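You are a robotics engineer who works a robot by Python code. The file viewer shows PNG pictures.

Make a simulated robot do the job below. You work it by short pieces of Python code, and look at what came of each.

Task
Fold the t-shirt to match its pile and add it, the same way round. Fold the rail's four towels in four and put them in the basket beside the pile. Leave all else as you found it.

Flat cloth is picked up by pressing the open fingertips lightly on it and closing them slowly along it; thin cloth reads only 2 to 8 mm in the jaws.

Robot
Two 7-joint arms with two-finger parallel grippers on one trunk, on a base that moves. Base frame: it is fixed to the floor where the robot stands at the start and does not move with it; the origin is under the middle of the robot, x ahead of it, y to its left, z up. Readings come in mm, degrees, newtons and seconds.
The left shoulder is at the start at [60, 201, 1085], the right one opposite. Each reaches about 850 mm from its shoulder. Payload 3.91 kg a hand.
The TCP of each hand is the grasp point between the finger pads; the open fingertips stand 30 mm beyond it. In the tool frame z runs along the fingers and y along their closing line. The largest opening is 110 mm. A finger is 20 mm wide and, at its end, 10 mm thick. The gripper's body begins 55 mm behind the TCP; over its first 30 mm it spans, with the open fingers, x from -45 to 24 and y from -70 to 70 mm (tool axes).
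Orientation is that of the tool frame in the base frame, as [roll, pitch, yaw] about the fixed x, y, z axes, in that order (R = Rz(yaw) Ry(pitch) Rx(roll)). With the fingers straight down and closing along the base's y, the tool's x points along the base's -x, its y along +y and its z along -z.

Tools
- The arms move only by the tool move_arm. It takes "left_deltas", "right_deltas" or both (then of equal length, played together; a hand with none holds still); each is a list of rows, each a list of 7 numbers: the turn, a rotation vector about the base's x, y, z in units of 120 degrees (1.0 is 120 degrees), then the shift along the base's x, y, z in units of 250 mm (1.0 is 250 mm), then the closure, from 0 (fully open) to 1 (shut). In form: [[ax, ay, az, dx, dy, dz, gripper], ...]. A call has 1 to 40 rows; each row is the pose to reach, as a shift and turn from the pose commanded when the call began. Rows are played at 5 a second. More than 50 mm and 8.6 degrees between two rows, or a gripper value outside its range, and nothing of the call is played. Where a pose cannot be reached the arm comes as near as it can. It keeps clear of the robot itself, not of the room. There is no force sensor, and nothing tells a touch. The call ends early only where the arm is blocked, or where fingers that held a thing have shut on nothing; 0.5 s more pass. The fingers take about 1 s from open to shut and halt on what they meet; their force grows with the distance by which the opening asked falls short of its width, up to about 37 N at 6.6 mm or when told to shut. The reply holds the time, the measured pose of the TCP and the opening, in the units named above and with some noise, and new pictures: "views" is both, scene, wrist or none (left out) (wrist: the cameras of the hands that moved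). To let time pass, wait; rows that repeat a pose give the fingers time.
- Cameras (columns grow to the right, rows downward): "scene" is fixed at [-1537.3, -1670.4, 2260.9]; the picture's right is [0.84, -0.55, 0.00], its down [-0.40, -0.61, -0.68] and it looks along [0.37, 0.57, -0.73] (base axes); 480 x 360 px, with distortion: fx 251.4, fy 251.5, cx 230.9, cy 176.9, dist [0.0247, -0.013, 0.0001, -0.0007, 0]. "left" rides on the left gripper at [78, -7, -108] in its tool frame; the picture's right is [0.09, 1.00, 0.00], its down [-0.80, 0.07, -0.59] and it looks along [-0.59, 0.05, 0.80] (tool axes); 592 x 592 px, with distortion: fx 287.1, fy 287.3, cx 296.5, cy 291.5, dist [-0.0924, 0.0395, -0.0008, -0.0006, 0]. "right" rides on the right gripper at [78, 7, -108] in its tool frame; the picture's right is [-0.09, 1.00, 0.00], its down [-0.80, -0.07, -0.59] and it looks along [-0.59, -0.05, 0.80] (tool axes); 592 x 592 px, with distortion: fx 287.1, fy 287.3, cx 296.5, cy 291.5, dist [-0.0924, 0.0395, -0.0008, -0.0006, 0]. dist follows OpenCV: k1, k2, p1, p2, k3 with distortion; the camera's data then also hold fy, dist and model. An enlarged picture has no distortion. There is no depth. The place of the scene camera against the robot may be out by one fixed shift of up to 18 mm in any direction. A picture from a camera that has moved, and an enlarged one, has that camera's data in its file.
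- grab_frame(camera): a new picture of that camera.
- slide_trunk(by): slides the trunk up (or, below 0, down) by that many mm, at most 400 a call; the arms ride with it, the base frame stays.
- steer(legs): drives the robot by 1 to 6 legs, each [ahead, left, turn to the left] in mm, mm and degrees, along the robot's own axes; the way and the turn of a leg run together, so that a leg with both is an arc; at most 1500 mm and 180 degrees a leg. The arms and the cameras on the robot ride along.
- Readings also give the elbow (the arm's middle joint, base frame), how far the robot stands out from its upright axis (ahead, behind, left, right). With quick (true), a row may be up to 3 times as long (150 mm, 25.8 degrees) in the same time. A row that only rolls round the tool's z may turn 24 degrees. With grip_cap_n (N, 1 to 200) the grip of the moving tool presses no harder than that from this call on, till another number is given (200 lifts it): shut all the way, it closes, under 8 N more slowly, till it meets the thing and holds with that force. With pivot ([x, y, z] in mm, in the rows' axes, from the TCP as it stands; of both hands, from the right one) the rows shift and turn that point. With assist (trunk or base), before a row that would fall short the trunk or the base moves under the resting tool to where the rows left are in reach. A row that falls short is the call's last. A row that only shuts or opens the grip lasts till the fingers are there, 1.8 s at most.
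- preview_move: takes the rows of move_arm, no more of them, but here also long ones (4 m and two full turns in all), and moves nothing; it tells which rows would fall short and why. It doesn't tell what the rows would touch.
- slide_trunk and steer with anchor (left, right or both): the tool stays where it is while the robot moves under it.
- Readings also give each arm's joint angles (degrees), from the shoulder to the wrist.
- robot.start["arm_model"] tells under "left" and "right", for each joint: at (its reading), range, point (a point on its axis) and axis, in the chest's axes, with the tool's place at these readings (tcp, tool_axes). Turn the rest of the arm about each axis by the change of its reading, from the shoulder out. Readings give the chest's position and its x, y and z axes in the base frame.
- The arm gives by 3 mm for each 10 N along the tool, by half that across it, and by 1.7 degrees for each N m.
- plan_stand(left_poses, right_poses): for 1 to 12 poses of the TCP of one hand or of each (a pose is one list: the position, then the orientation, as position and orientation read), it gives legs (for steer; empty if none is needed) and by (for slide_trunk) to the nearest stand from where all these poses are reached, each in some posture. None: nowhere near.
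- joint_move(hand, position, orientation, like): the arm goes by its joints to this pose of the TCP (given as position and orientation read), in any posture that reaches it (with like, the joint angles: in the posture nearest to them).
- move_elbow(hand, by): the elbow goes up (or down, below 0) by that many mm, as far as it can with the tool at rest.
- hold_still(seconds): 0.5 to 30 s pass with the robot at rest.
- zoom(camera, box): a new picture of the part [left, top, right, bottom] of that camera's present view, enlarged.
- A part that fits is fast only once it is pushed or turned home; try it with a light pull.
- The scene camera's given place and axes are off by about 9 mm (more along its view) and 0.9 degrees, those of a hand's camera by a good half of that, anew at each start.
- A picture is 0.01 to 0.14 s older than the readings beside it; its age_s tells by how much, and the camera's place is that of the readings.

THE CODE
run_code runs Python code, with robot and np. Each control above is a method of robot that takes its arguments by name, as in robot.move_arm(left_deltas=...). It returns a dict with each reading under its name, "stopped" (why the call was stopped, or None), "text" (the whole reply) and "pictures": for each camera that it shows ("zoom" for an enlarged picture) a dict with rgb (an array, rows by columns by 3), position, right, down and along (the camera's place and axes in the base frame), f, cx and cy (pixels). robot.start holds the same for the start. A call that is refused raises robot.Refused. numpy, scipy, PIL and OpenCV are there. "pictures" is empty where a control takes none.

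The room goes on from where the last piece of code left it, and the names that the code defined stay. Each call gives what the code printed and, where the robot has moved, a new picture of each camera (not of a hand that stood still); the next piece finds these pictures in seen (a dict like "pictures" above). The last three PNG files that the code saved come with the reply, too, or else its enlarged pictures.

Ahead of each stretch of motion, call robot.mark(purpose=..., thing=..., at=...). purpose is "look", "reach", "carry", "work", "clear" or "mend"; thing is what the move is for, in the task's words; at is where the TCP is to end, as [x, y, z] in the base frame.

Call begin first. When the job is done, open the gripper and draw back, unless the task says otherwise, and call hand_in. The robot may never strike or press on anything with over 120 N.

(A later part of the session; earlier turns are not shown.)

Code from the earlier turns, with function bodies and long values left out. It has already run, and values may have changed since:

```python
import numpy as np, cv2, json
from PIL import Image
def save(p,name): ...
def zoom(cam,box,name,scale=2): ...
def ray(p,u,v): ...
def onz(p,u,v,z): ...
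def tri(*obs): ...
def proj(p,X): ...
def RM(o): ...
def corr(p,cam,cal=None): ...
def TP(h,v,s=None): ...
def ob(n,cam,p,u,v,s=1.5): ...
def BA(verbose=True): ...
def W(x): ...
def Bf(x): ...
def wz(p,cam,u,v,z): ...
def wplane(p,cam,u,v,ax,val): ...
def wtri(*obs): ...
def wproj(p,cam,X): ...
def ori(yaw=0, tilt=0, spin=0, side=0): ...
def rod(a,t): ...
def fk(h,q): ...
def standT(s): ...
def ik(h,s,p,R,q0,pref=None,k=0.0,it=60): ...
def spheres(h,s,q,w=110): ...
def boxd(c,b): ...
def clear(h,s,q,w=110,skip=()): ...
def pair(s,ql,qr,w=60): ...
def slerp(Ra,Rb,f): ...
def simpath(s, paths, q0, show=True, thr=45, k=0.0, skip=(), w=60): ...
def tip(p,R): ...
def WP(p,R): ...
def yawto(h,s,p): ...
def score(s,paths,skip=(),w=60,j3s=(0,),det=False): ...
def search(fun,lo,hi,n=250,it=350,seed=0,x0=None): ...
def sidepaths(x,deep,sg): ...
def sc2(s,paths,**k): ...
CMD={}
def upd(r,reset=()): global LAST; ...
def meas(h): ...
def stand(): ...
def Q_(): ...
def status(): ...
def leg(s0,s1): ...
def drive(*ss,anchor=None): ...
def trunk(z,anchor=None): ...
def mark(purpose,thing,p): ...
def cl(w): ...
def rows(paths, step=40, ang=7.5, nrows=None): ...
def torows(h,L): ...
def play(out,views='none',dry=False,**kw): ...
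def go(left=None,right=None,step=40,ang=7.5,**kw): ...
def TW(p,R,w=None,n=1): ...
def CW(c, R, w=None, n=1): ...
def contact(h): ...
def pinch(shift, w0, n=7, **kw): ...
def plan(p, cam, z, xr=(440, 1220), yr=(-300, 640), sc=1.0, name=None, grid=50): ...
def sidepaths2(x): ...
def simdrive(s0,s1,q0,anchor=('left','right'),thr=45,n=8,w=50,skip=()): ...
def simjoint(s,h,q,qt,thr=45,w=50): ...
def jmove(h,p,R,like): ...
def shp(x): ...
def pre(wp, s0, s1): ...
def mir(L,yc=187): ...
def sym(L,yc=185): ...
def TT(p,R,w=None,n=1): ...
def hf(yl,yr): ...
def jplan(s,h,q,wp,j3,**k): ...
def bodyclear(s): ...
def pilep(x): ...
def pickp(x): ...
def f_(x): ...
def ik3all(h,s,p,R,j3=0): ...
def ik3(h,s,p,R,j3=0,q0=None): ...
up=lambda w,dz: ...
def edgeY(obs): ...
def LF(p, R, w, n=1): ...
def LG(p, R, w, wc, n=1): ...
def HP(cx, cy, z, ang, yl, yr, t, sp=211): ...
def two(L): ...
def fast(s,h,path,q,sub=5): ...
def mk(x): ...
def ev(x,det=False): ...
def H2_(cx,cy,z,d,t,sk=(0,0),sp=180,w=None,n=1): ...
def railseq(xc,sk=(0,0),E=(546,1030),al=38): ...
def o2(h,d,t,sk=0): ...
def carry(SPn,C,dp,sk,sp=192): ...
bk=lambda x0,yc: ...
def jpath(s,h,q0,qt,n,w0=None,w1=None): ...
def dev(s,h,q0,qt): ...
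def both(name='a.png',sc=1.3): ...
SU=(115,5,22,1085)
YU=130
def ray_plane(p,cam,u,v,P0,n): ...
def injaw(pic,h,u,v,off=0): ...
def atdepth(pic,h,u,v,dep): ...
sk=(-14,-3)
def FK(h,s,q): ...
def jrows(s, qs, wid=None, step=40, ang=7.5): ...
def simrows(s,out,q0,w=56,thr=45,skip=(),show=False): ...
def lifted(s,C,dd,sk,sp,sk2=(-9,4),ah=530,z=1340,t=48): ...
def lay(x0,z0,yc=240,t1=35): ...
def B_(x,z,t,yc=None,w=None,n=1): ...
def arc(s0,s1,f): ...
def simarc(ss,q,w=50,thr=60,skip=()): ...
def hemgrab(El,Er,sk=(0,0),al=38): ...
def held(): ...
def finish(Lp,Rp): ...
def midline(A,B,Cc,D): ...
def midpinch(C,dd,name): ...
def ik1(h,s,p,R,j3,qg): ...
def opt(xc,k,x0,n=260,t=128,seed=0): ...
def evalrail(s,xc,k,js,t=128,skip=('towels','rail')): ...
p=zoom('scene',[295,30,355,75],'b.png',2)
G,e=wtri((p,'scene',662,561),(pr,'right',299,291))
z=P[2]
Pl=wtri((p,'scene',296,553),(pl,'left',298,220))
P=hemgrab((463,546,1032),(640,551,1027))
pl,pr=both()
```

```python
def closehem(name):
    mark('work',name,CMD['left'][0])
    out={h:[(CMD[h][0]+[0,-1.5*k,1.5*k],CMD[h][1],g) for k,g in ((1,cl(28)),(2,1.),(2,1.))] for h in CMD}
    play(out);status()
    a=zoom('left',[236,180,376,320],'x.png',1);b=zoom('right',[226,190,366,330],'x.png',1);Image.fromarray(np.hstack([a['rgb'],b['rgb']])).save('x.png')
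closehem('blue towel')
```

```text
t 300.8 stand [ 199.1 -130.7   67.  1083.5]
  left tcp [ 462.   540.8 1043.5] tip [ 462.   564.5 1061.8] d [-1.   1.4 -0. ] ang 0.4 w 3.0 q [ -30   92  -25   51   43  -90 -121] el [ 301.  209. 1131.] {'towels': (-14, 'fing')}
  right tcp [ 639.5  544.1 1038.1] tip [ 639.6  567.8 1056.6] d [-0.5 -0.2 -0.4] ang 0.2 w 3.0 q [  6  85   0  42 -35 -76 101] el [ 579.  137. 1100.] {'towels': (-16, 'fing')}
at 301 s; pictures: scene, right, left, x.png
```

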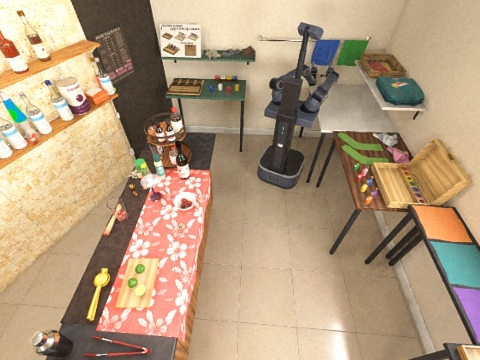

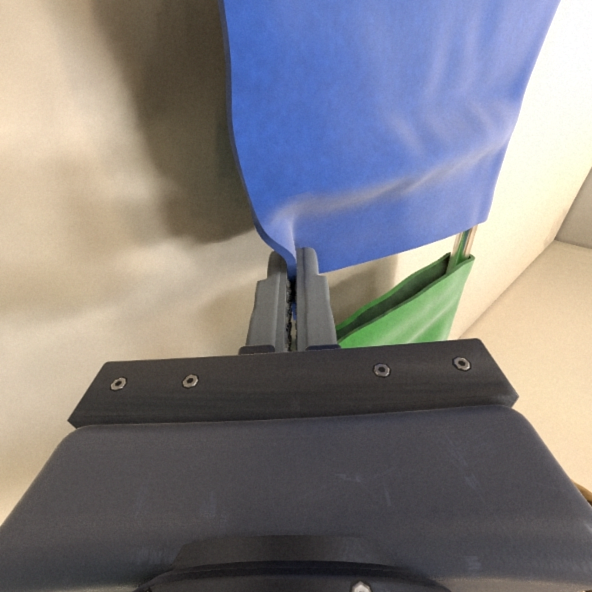

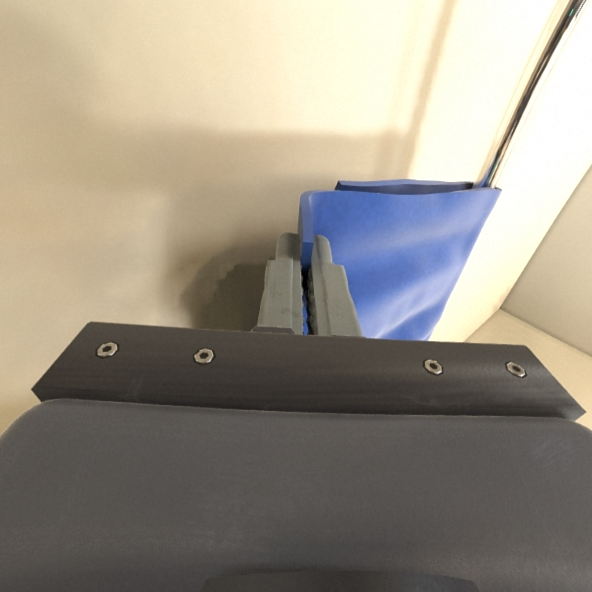

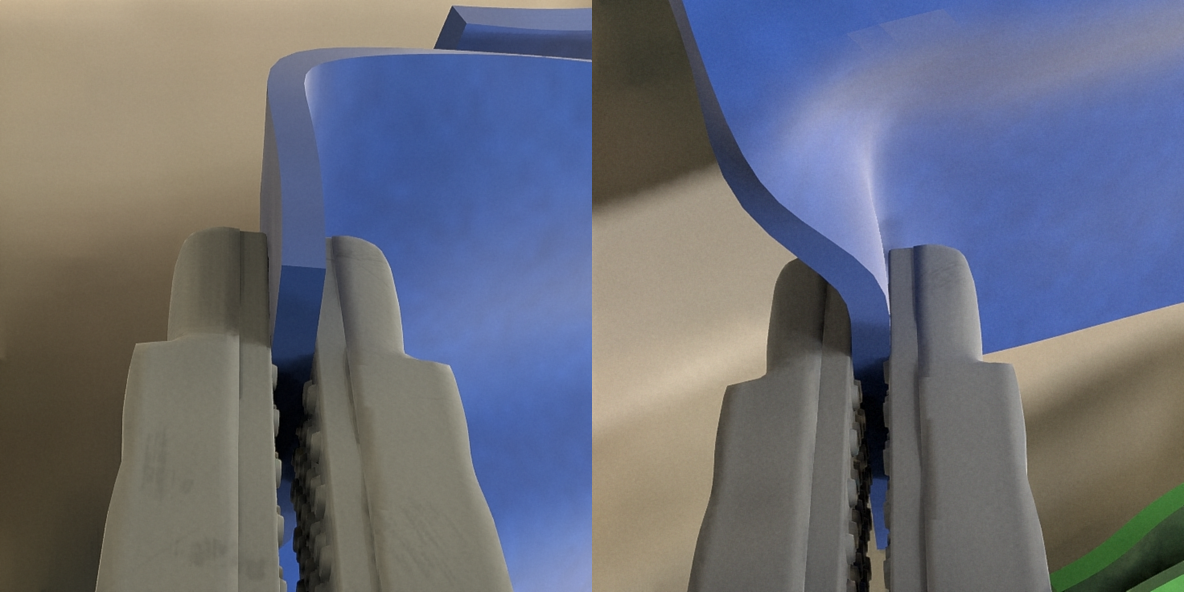

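```python
pull=[H2_(551,500,1080,90,120),H2_(540,405,1180,88,105),H2_(490,350,1320,78,85)]
q1=simpath(stand(),two(pull),Q_(),w=10,skip=('towels',))
s1=(158,-320,71,1085);simarc([stand(),s1,SU],q1,w=10)
mark('carry','blue towel',(640,150,1322))
go(**two(pull));held()
drive(s1,SU);held();status()
p=zoom('scene',[300,30,390,120],'a.png',2)
```

```text
0 l [ 461  474 1065] q [ -38   81  -20   71   48  -93 -121] el [ 302  175 1202]  {} 
0 r [ 641  474 1065] q [  7  66  -3  73 -36 -80  97] el [ 604   95 1198]  {} (24, 'flange', 'cam')
1 l [ 449  379 1172] q [ -50   55  -11   94   58  -87 -132] el [ 230  113 1338]  {} 
1 r [ 629  373 1172] q [  3  32  -6 105 -36 -63  98] el [ 577  -31 1349]  {} (26, 'flange', 'cam')
2 l [ 396  339 1323] q [ -53   22   -3   97   78  -65 -168] el [  56   77 1413]  {} 
2 r [ 572  302 1323] q [-21   0  -6 108  36 -11  36] el [ 513 -203 1401]  {} (26, 'flange', 'cam')
leg [-191.5, -29.5, 4.0] mid [ 177. -225.   69. 1084.] {'left': {}, 'right': {}} (54, 'chest-table', '', 0)
leg [212.6, 262.8, -49.0] mid [ 101. -162.   46. 1085.] {'left': {}, 'right': {}} (66, 'base-leg', (530, -232), 0)
widths (3.0, 3.0)
widths (3.0, 3.0)
t 308.3 stand [ 114.5   -5.8   23.6 1083.9]
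  left tcp [ 580.1  203.9 1323.4] tip [ 604.9  220.5 1320.7] d [0. 0. 0.] ang 0.0 w 3.0 q [ -53   21   -3   98   77  -65 -168] el [ 150.  248. 1414.] {}
  right tcp [ 680.5   52.9 1322.5] tip [ 705.3   69.6 1320. ] d [0. 0. 0.] ang 0.0 w 3.0 q [-21  -1  -5 108  40 -12  32] el [ 292. -276. 1401.] {}
at 308 s; pictures: scene, right, left, a.png
```

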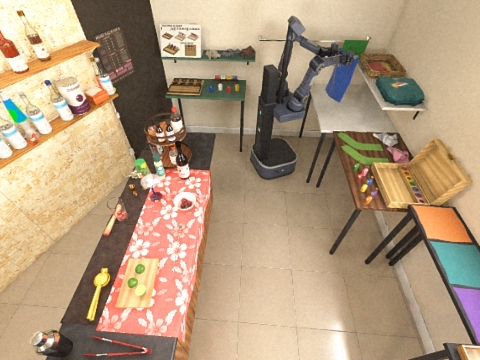

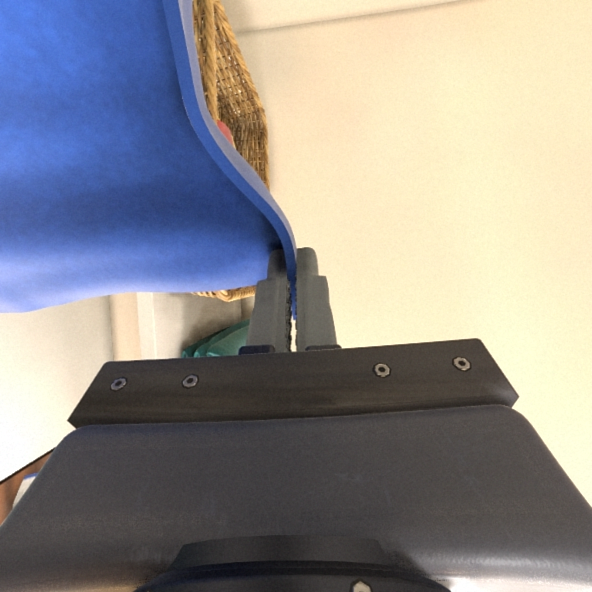

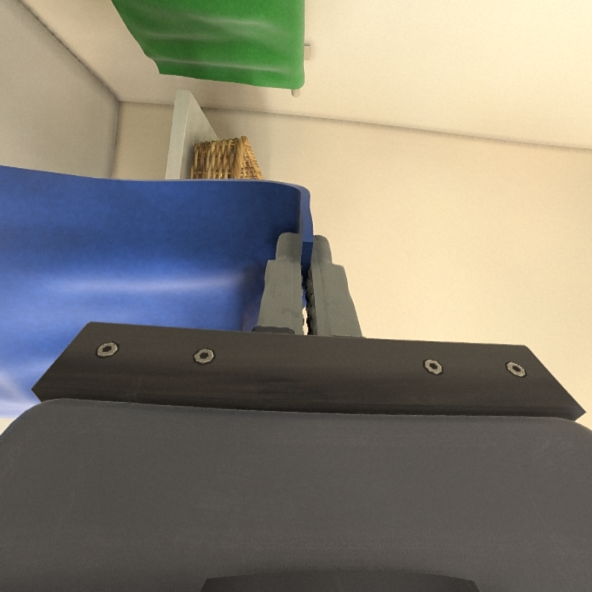

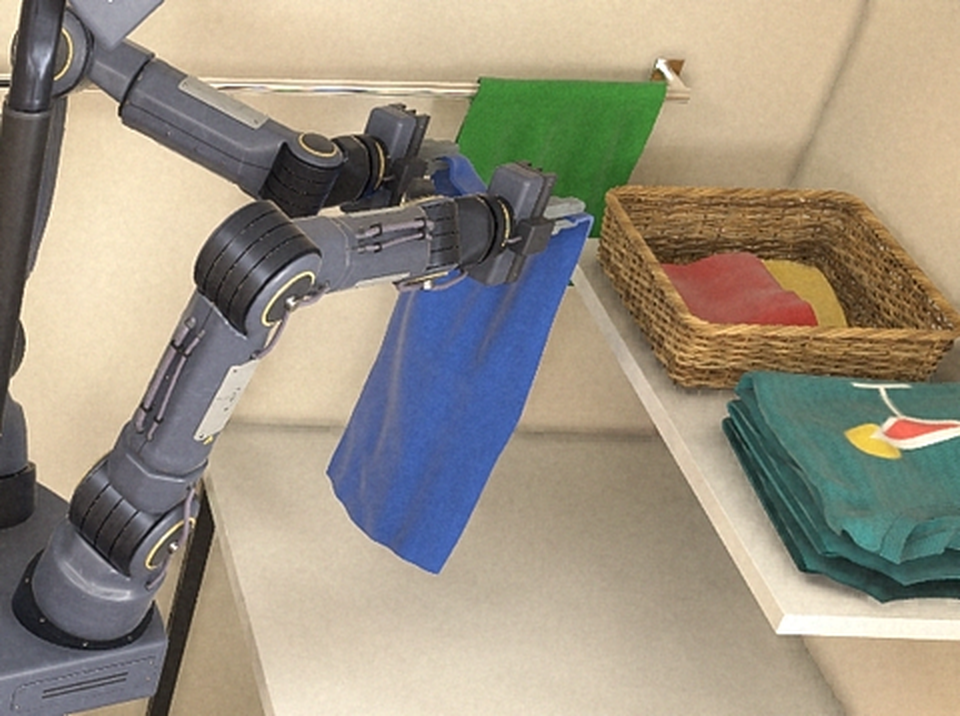

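```python
uf=[H2_(565,YU,1245,0,90,sp=186),H2_(570,YU,1215,0,90,sp=188,n=3),H2_(688,YU,1090,0,88,sp=190),H2_(815,YU,958,0,80,sp=190),H2_(705,YU,885,0,66,sp=190)]
q=simpath(stand(),two(uf),Q_(),w=10)
mark('work','blue towel',(uf[-1][0][0]+uf[-1][1][0])/2)
R1=rows(two(uf[:1]),step=20,ang=4.5);save=dict(CMD)
for h in CMD: CMD[h]=R1[h][-1][:2]
R2=rows(two(uf[1:]),step=30);CMD.update(save)
r=play({h:R1[h]+R2[h] for h in R1},views='wrist');held()
p=zoom('scene',[312,88,362,126],'a.png',2)
a=zoom('left',[236,180,376,320],'x.png',1);b=zoom('right',[226,190,366,330],'x.png',1);Image.fromarray(np.hstack([a['rgb'],b['rgb']])).save('x.png')
```

```text
0 l [ 535  223 1245] q [ -34    6   -6  127   11  -35 -116] el [  75  303 1407]  {} 
0 r [ 535   37 1245] q [-38   9  15 131  72 -88  32] el [ 319 -228 1409]  {} (22, 'flange', 'cam')
1 l [ 540  224 1215] q [ -32   10   -6  129    6  -42 -111] el [ 101  300 1408]  {} 
1 r [ 540   36 1215] q [-37  13  13 134  70 -89  39] el [ 331 -208 1410]  {} (33, 'flange', 'cam')
2 l [ 658  225 1091] q [ -25   43   -6  111   -3  -54 -103] el [ 279  281 1351]  {} 
2 r [ 658   35 1091] q [-20  35   0 128  44 -84  60] el [ 428 -121 1367]  {} (35, 'flange', 'cam')
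3 l [785 225 963] q [ -21   69   -6   78   -4  -40 -101] el [ 384  263 1235]  {} 
3 r [785  35 963] q [ -7  55  -5 104  31 -68  65] el [ 516  -89 1277]  {} (36, 'flange', 'cam')
4 l [678 225 897] q [ -21   63   -8  100   -1  -43 -102] el [ 366  270 1263]  {} 
4 r [678  35 897] q [ -9  57   0 119  40 -72  69] el [ 514  -74 1272]  {} (36, 'flange', 'cam')
widths (3.0, 3.0)
at 316 s; pictures: scene, right, left, a.png, x.png
```

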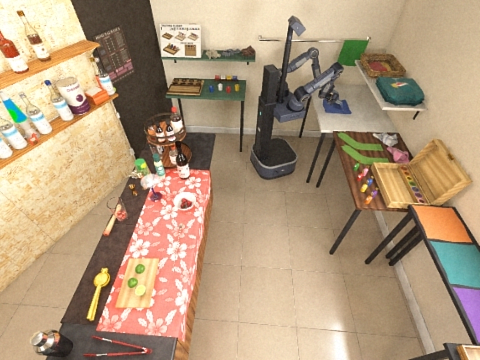

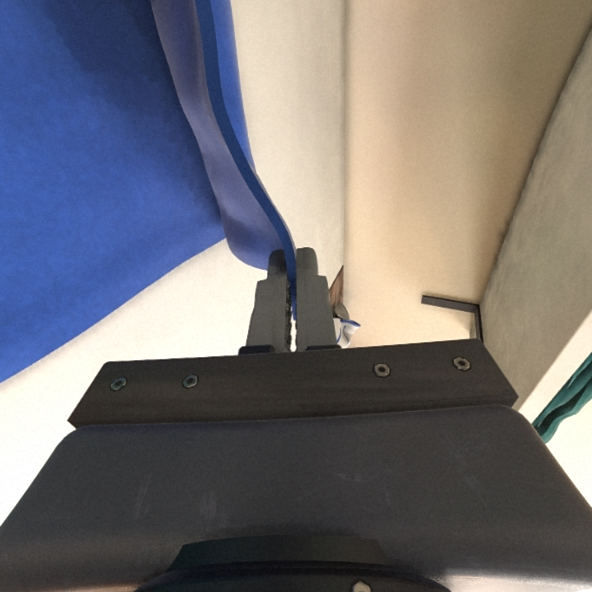

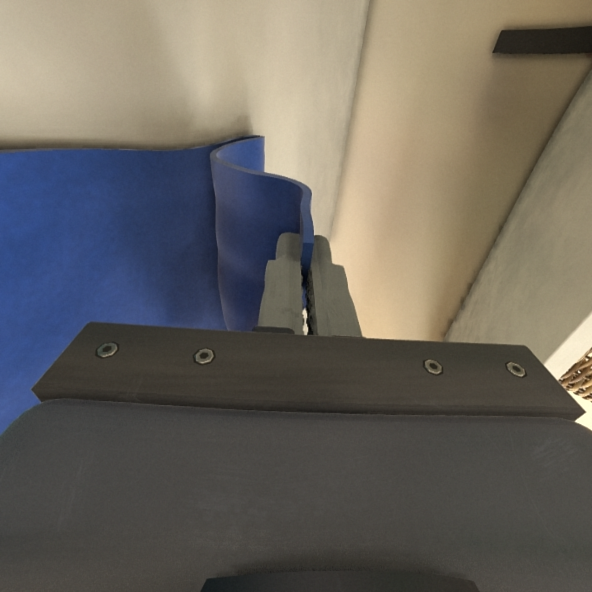

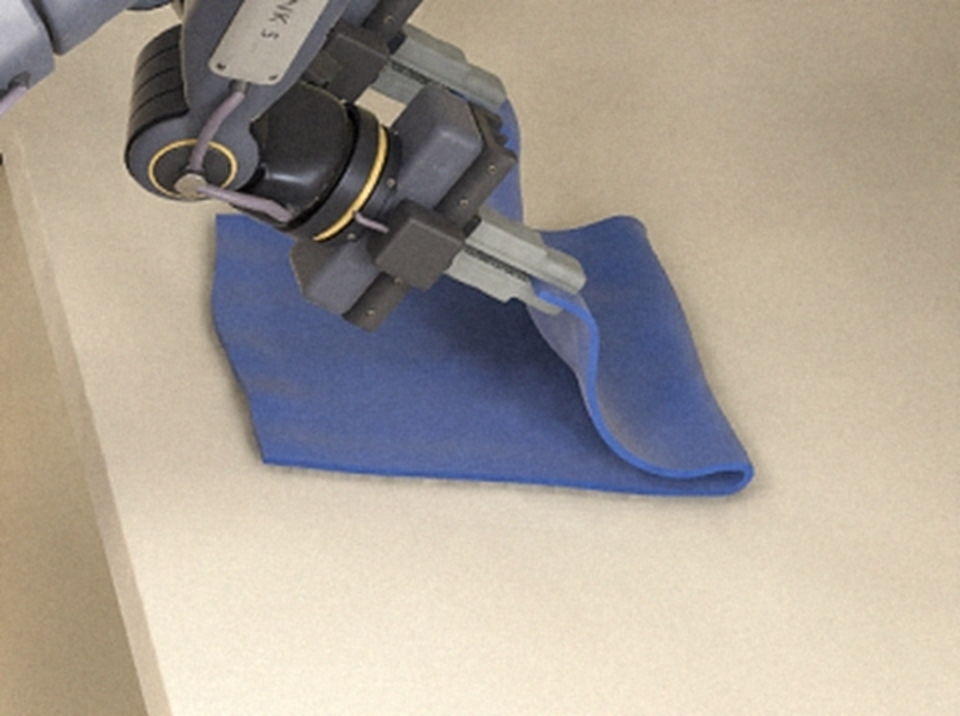

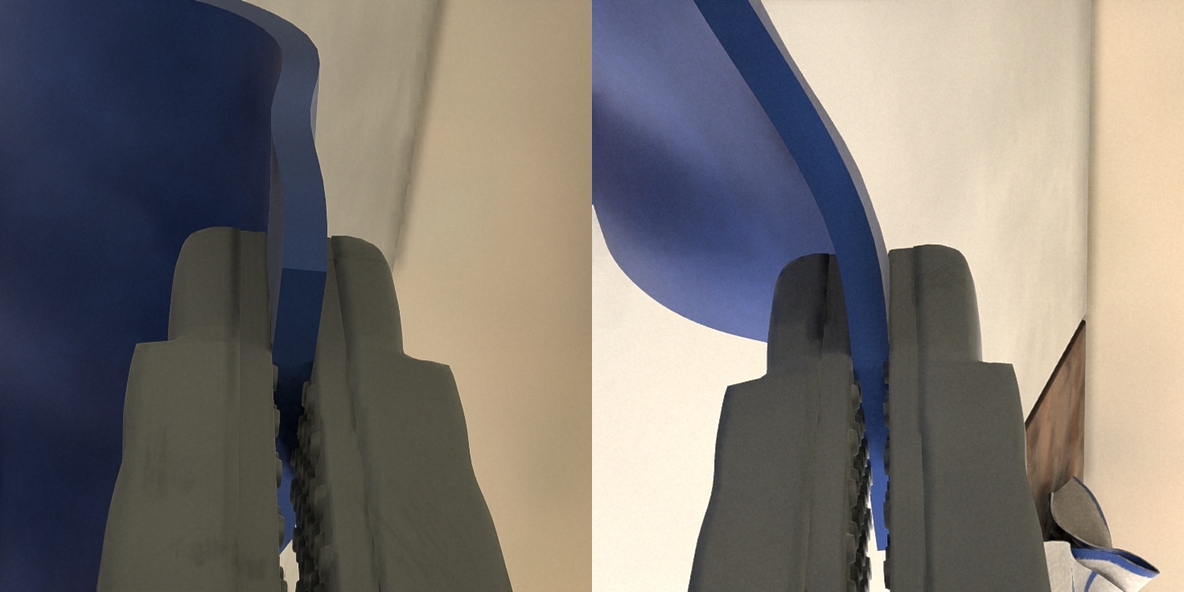

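```python
print('lower L',wz(p,'scene',217,215,785),'lower R',wz(p,'scene',264,461,785),'mid',wz(p,'scene',216,325,785),'fold R',wz(p,'scene',752,475,790),'fold L',wz(p,'scene',638,220,795))
pr=seen['right'];pl=seen['left']
print('right edge',wz(pr,'right',0,382,784),wz(pr,'right',222,240,784),'left edge',wz(pl,'left',0,151,784),wz(pl,'left',180,151,784))
for dep in (15,22,30): print(dep,atdepth(a,'left',303,268,dep).round(),atdepth(b,'right',290,548,dep).round())
print(ray_plane(p,'scene',536,293,(0,15,0),np.array([0,1.,0])))
```

```text
lower L [589.6 270.8 785. ] lower R [573.7  20.4 785. ] mid [570.  154.1 785. ] fold R [827.7  15.9 790. ] fold L [821.  262.9 795. ]
right edge [593.7  22.4 784. ] [766.5   9.  784. ] left edge [639.8 269.9 784. ] [731.9 258.3 784. ]
15 [691. 239. 891.] [691.   8. 890.]
22 [685. 243. 893.] [685.  15. 893.]
30 [677. 247. 896.] [678.  22. 897.]
[682.9  15.  894.7]
at 316 s; pictures: none, as the robot has not moved
```

```python
fin,rel=finish((621,251),(604,46))
q=simpath(stand(),{h:fin[h]+rel[h] for h in fin},Q_(),w=30)
go(**fin,step=25);held()
p=zoom('scene',[312,88,362,126],'a.png',2)
```

```text
0 l [596 251 822] q [ -16   66  -11  110   -6  -45 -101] el [ 372  292 1244]  {'table': (15, 'body')} 
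0 r [579  46 823] q [-11  69   6 124  46 -78  76] el [ 526  -30 1221]  {'table': (16, 'body')} (38, 'flange', 'cam')
1 l [594 251 825] q [ -16   65  -11  111   -6  -45 -101] el [ 370  292 1247]  {'table': (16, 'body')} 
1 r [577  46 826] q [-11  68   6 125  46 -78  76] el [ 525  -30 1223]  {'table': (17, 'body')} 
2 l [566 251 837] q [ -16   62  -11  117   -6  -48 -101] el [ 360  296 1261]  {'table': (20, 'body')} 
2 r [551  46 838] q [-14  68   9 129  50 -81  77] el [ 517  -21 1230]  {'table': (22, 'body'), 'self': (44, 'wrist')} 
3 l [564 251 877] q [ -18   55  -12  120   -5  -44 -101] el [ 334  294 1297]  {'table': (38, 'body')} 
3 r [555  43 879] q [-14  59  11 132  54 -78  73] el [ 504  -47 1272]  {'table': (44, 'body')} 
4 l [571 251 897] q [ -20   52  -12  120   -4  -40 -102] el [ 320  291 1313]  {} 
4 r [681  20 923] q [ -2  40   7 114  71 -41  32] el [ 481 -155 1329]  {} 
widths (3.0, 3.0)
at 317 s; pictures: scene, right, left, a.png
```

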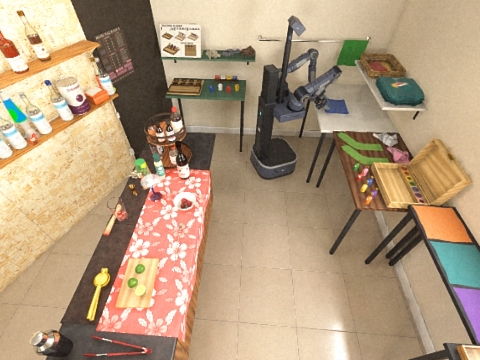

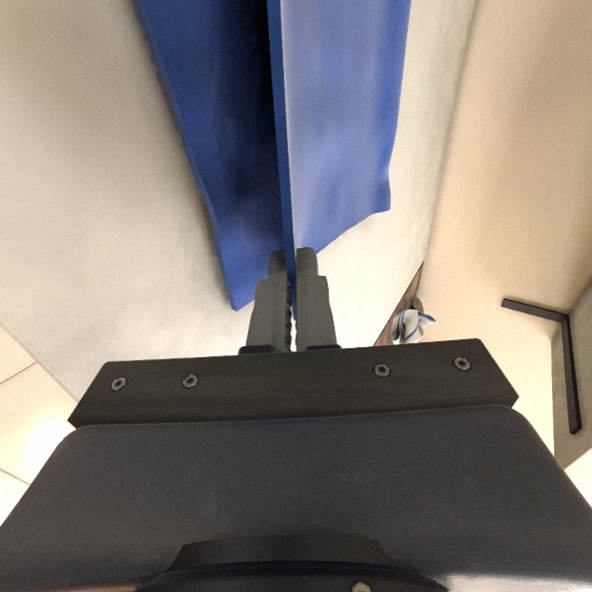

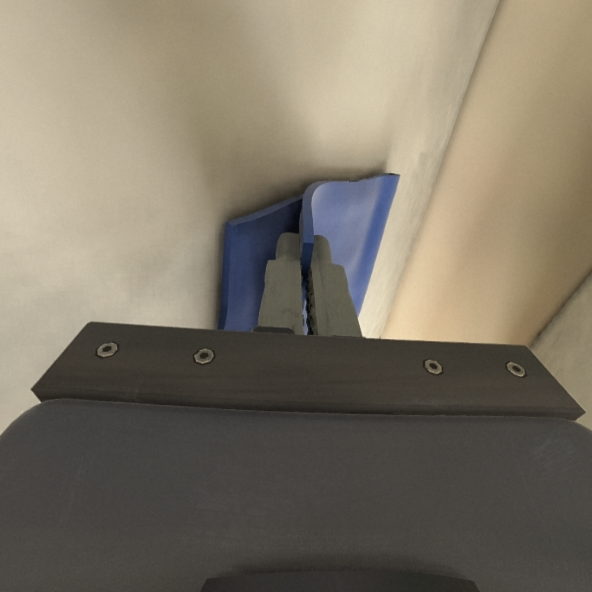

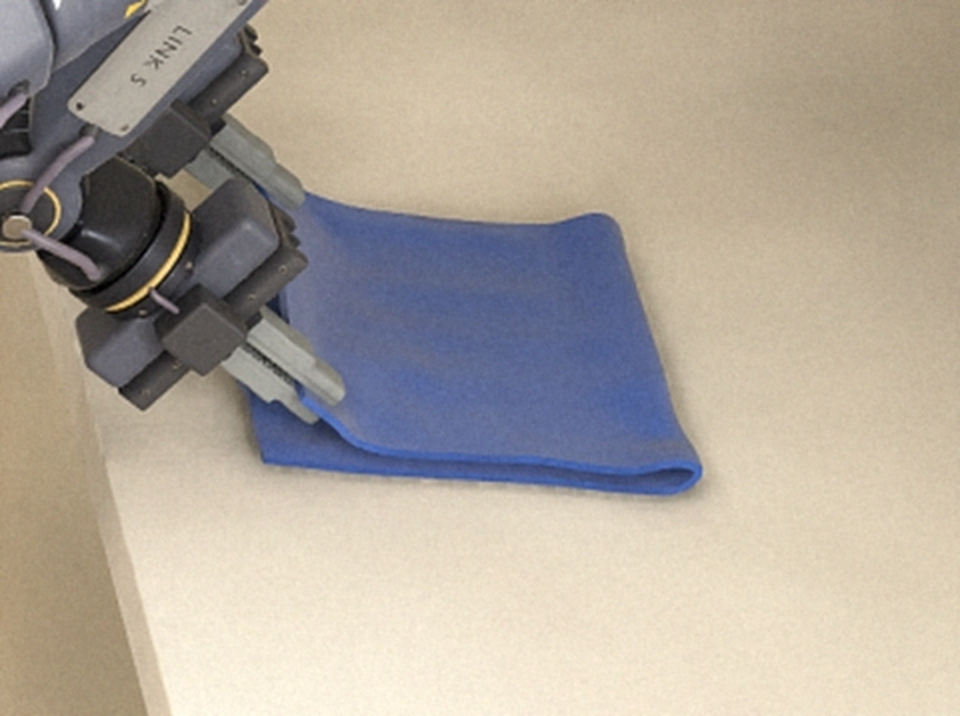

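```python
fin,rel=finish((620,249),(603,43))
rel['right'][-1]=TW((715,35,900),o2('right',0,40),56)
mark('clear','blue towel',rel['left'][-1][0])
go(**rel);pl,pr=both()
p=zoom('scene',[312,88,362,126],'b.png',2)
```

```text
at 320 s; pictures: scene, right, left, a.png, b.png
```

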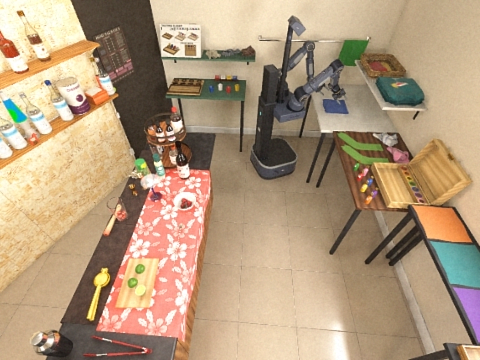

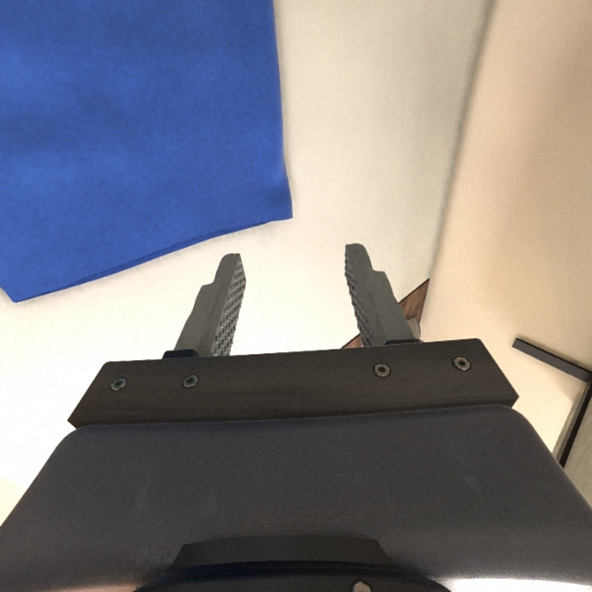

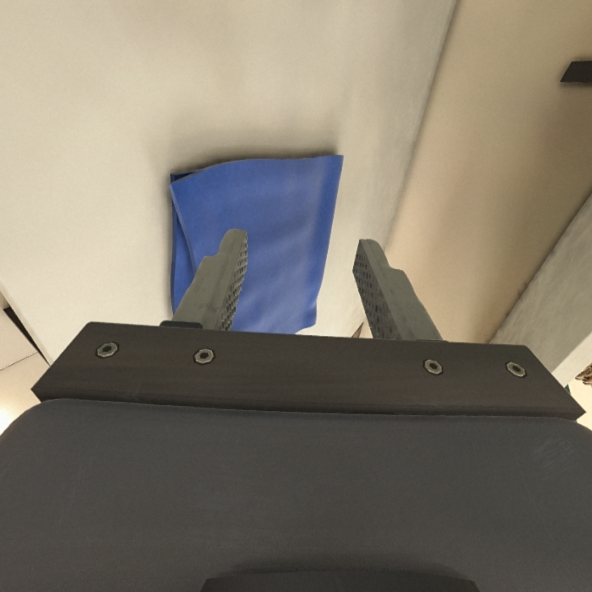

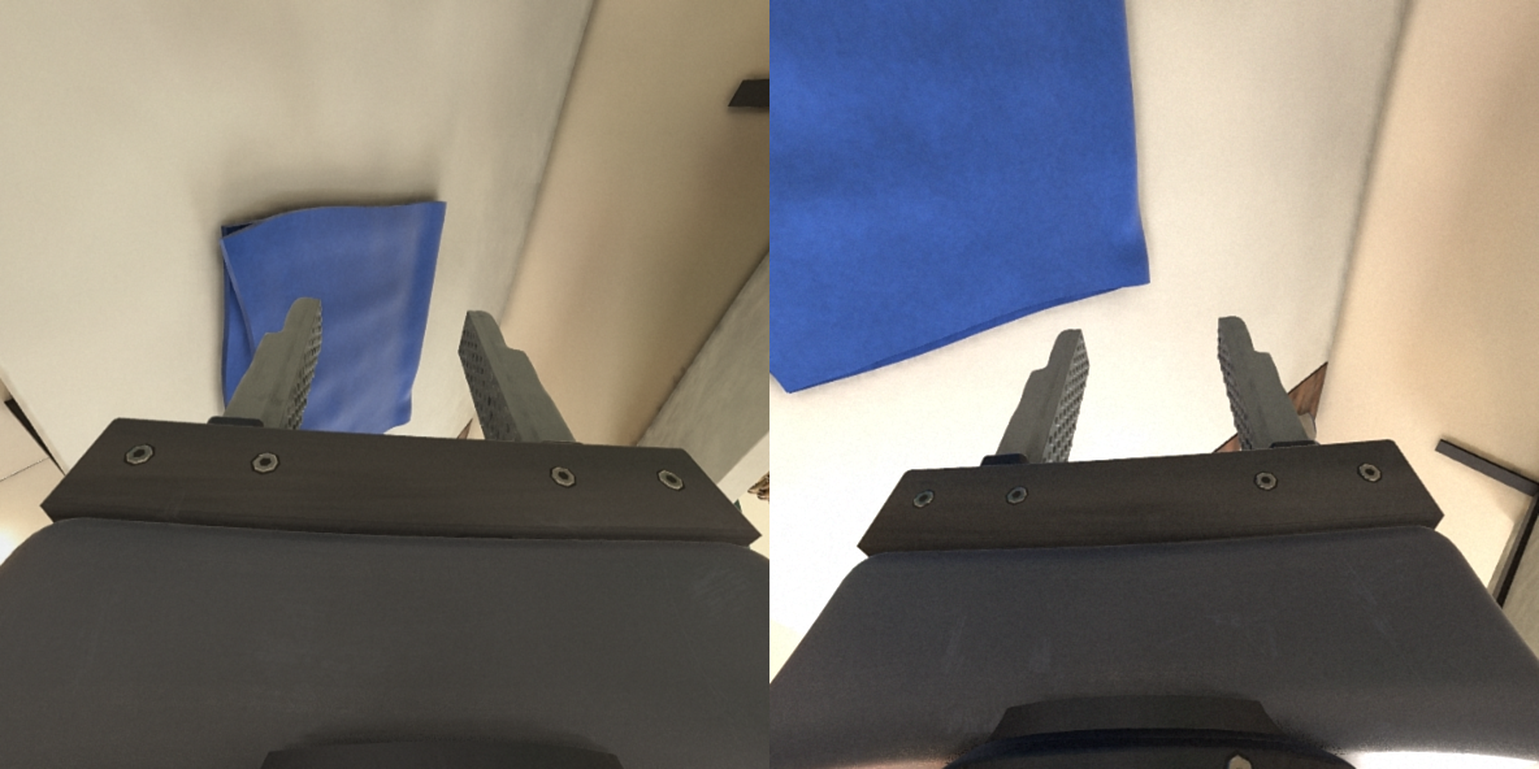

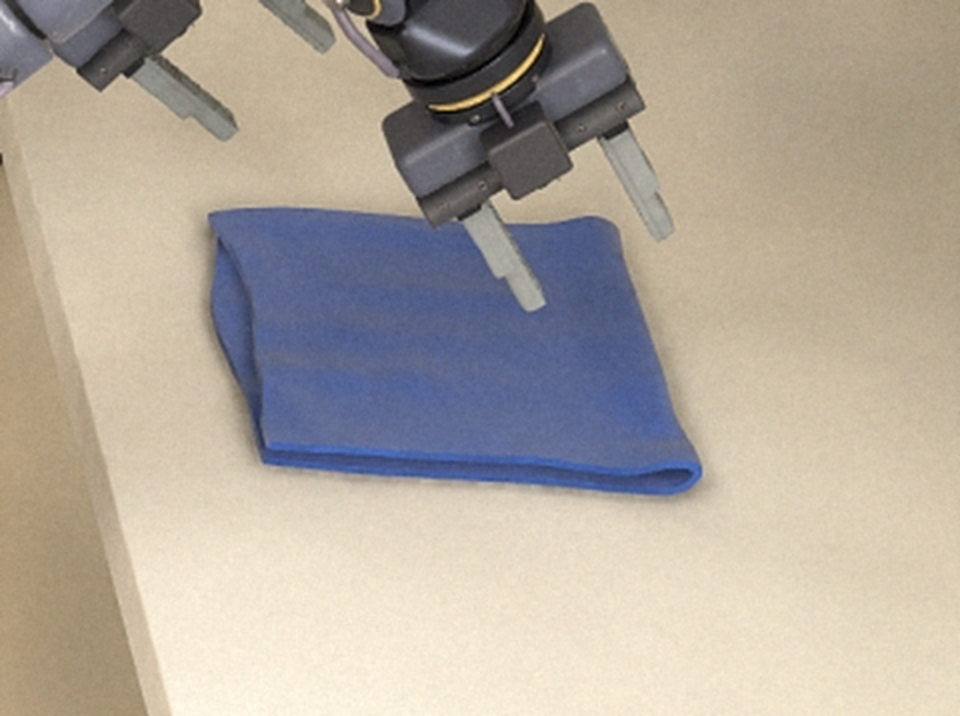

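```python
C,dd=midline(wz(pr,'right',15,302,786),wz(pl,'left',171,178,788),wz(pr,'right',291,218,793),wz(pl,'left',343,155,795))
print('upper hem mid',wz(p,'scene',255,335,790),wz(pl,'left',196,268,790))
C=C+[3,0,0];sp=167
a,b=H2_(C[0],C[1],860,dd,0,sk,sp,w=56)
qr,qq=jplan(stand(),'right',Q_(),b,0);ql,q2=jplan(stand(),'left',qq,a,-15)
mark('reach','blue towel',b[0]);jmove('right',b[0],b[1],qr)
mark('reach','blue towel',a[0]);jmove('left',a[0],a[1],ql)
status();pl,pr=both()
```

```text
corners [576.  26. 786.] [585. 270. 788.] [798.   8. 793.] [802. 262. 795.] len 220 C [692.3 141.4 790.6] dd 86.6
upper hem mid [587.2 137.  790. ] [592.9 203.7 790. ]
joint right [ -7  70   0  45 -24  67  43] {'shelf': (37, 'wrist'), 'bfront': (43, 'wrist')} (68, 'body', 'cam') min tip z 860
joint left [-39  59 -15  87 -10  31  10] {} (34, 'body', 'cam') min tip z 847
t 325.5 stand [ 114.5   -5.7   23.6 1083.3]
  left tcp [604.6 146.2 889.8] tip [611.8 145.9 860.7] d [0. 0. 0.] ang 0.0 w 56.2 q [-39  58 -15  88 -10  31  11] el [ 338.  191. 1312.] {}
  right tcp [777.7 136.8 889.8] tip [779.3 136.9 859.8] d [-0.1  0.  -0.2] ang 0.1 w 56.6 q [ -7  69   1  47 -24  66  44] el [ 540.  -48. 1211.] {'shelf': (40, 'wrist')}
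at 326 s; pictures: scene, right, left, a.png
```

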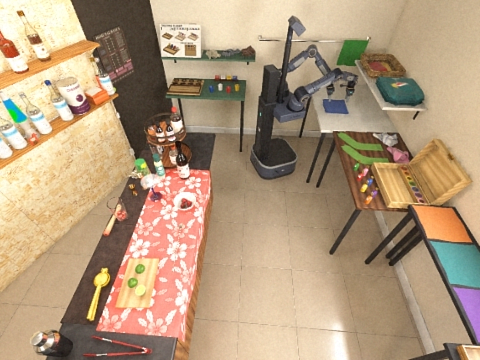

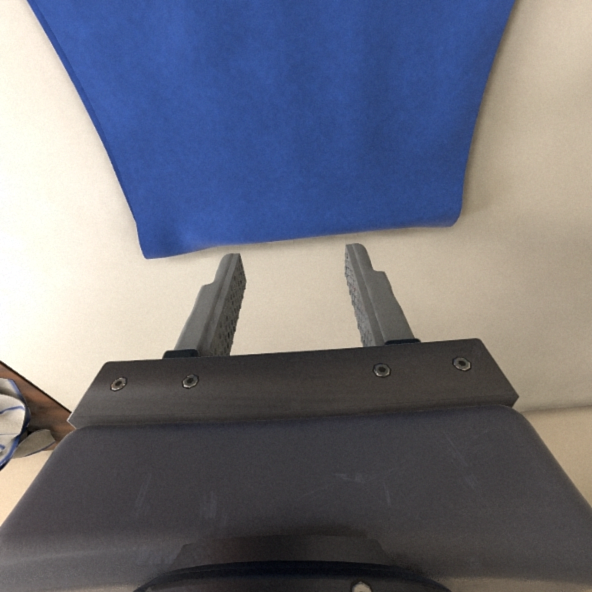

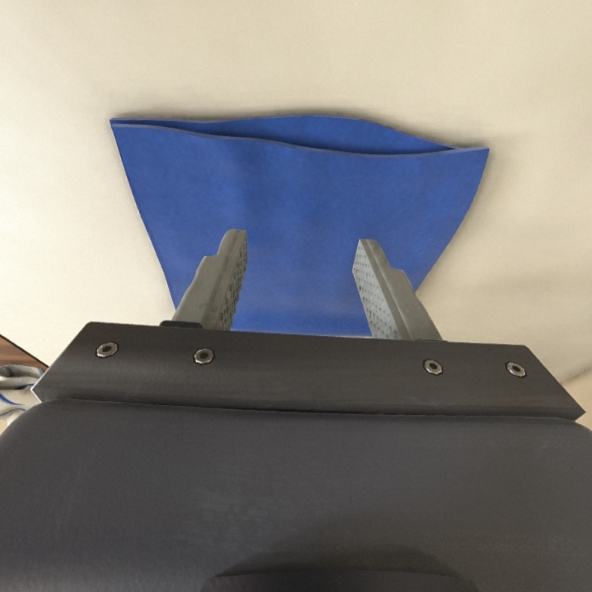

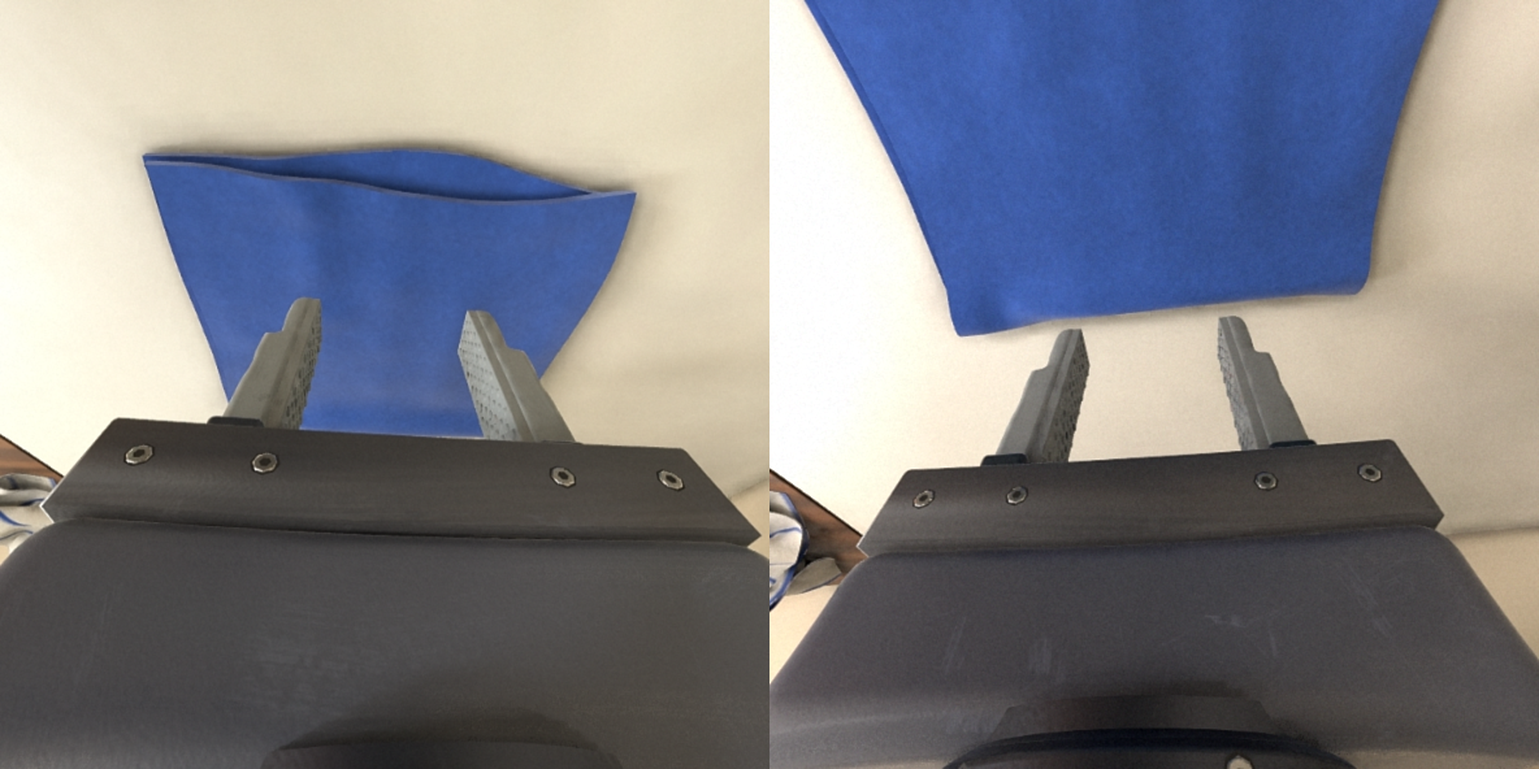

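```python
C,dd=midline(wz(pl,'left',111,122,788),wz(pl,'left',489,149,790),wz(pr,'right',145,258,793),wz(pr,'right',455,226,793))
print(wz(pl,'left',330,151,790));C=C+[1,0,0]
midpinch(C,dd,'blue towel')
p=zoom('scene',[312,88,362,126],'b.png',2)
```

```text
corners [575.  29. 788.] [583. 265. 790.] [799.   8. 793.] [809. 262. 793.] len 225 C [693.3 140.6 791. ] dd 87.0
[589.5 163.3 790. ]
lag [2.9 3.2]
t 331.4 stand [ 114.6   -5.7   23.6 1083.4]
  left tcp [604.7 145.5 817.1] tip [612.3 145.  788.1] d [1.1 0.1 3. ] ang 0.7 w 9.2 q [-37  68 -16  88 -10  21  12] el [ 371.  182. 1269.] {}
  right tcp [775.8 136.1 816.3] tip [777.4 136.1 786.3] d [-0.2 -0.2  2.8] ang 0.3 w 8.9 q [ -5  76   0  46 -25  60  43] el [ 550.  -38. 1169.] {}
at 331 s; pictures: scene, right, left, b.png
```

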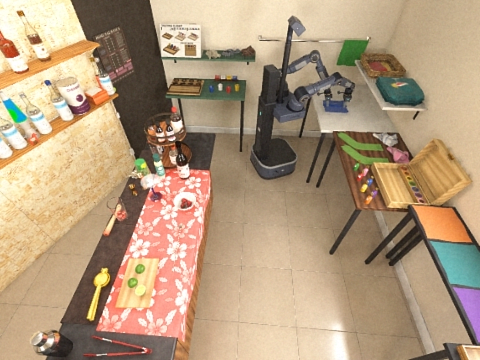

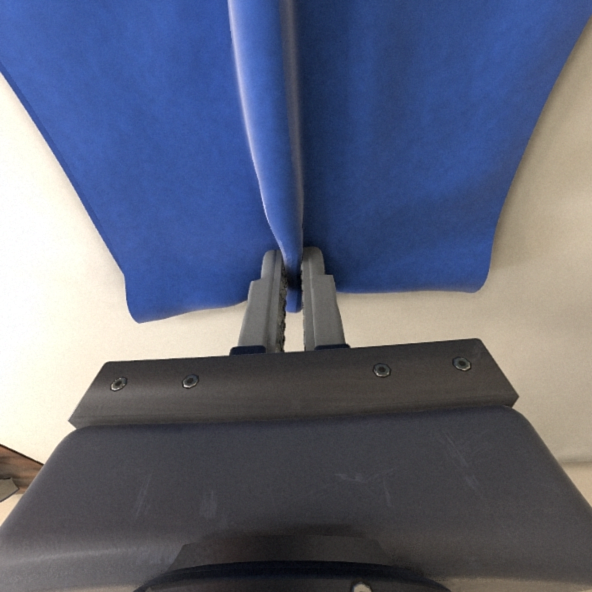

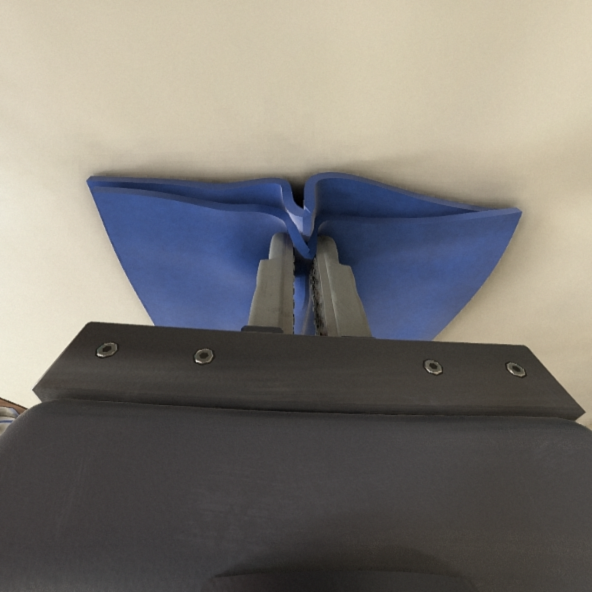

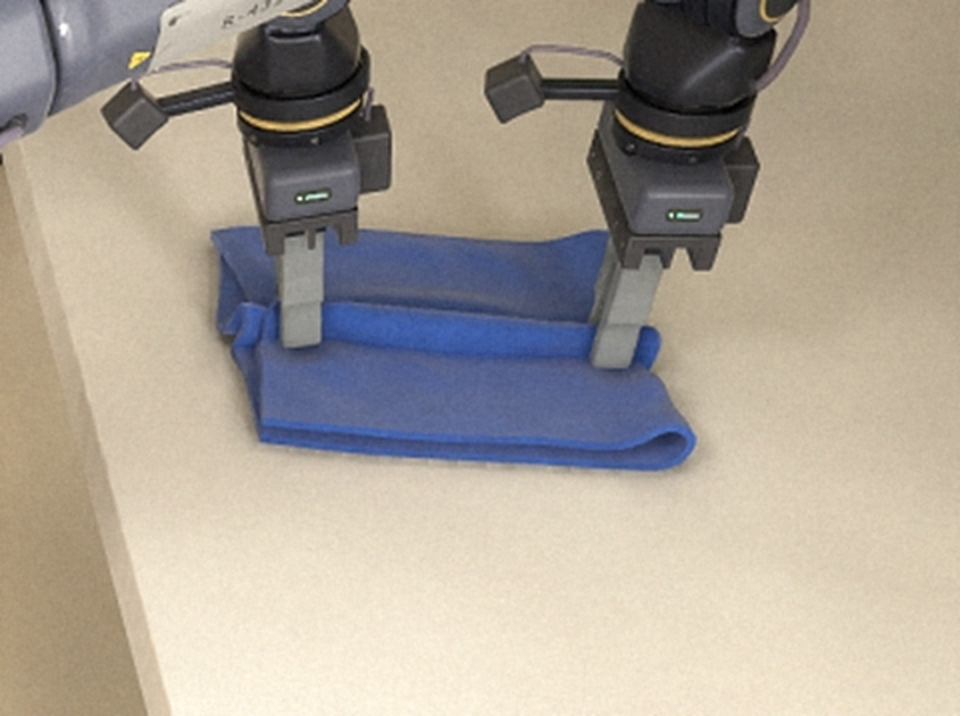

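```python
s=stand();L=lifted(s,C-[18,0,0],dd,sk,sp);L=[H2_(C[0]-3,C[1],830,dd,0,sk,sp)]+L
q1=simpath(s,two(L),Q_(),w=12);SB=(460,175,0,1085);simarc([s,SB],q1,w=12,thr=40)
mark('work','blue towel',L[-1][0][0])
go(**two(L),step=35,ang=6.5);held()
mark('carry','blue towel',(966,225,1362))
drive(SB);held();status()
p=zoom('scene',[345,35,415,95],'b.png',2)
```

```text
0 l [601 145 859] q [-38  62 -15  88 -10  27  11] el [ 351  186 1295]  {} 
0 r [773 136 860] q [ -6  72   0  47 -24  63  43] el [ 543  -43 1195]  {} (33, 'body', 'cam')
1 l [581 145 959] q [-43  49 -16  92 -10  38  11] el [ 292  199 1352]  {} 
1 r [753 136 960] q [-10  61   0  52 -23  71  45] el [ 518  -59 1258]  {} (34, 'body', 'cam')
2 l [ 546  247 1157] q [-41  22 -13  90 -26  57 -31] el [ 163  268 1407]  {} 
2 r [ 673  129 1158] q [-22  28  -3  75 -16  62  87] el [ 404 -149 1383]  {} (25, 'body', 'cam')
3 l [ 527  320 1360] q [-39   6 -10  77 -29  59 -67] el [  77  300 1407]  {} 
3 r [ 596  160 1360] q [-49  17  -8  71 -40  65 129] el [ 324 -180 1413]  {} (36, 'body', 'cam')
leg [377.8, 107.0, -23.6] mid [ 278.  102.   12. 1083.] {'left': {}, 'right': {}} (53, 'chest-table', '', 0)
widths (7.4, 8.1)
widths (7.4, 8.1)
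t 338.6 stand [ 466.7  175.6   -0.2 1084.2]
  left tcp [ 974.2  307.5 1360.2] tip [ 996.2  302.6 1340.4] d [0. 0. 0.] ang 0.0 w 7.4 q [-37   6  -8  77 -29  59 -67] el [ 553.  472. 1407.] {'towels': (41, 'upper')}
  right tcp [ 972.2  135.2 1361.5] tip [ 994.4  137.3 1341.4] d [0. 0. 0.] ang 0.0 w 8.1 q [-50  16  -8  71 -40  66 130] el [ 586.  -70. 1414.] {}
at 339 s; pictures: scene, right, left, b.png
```

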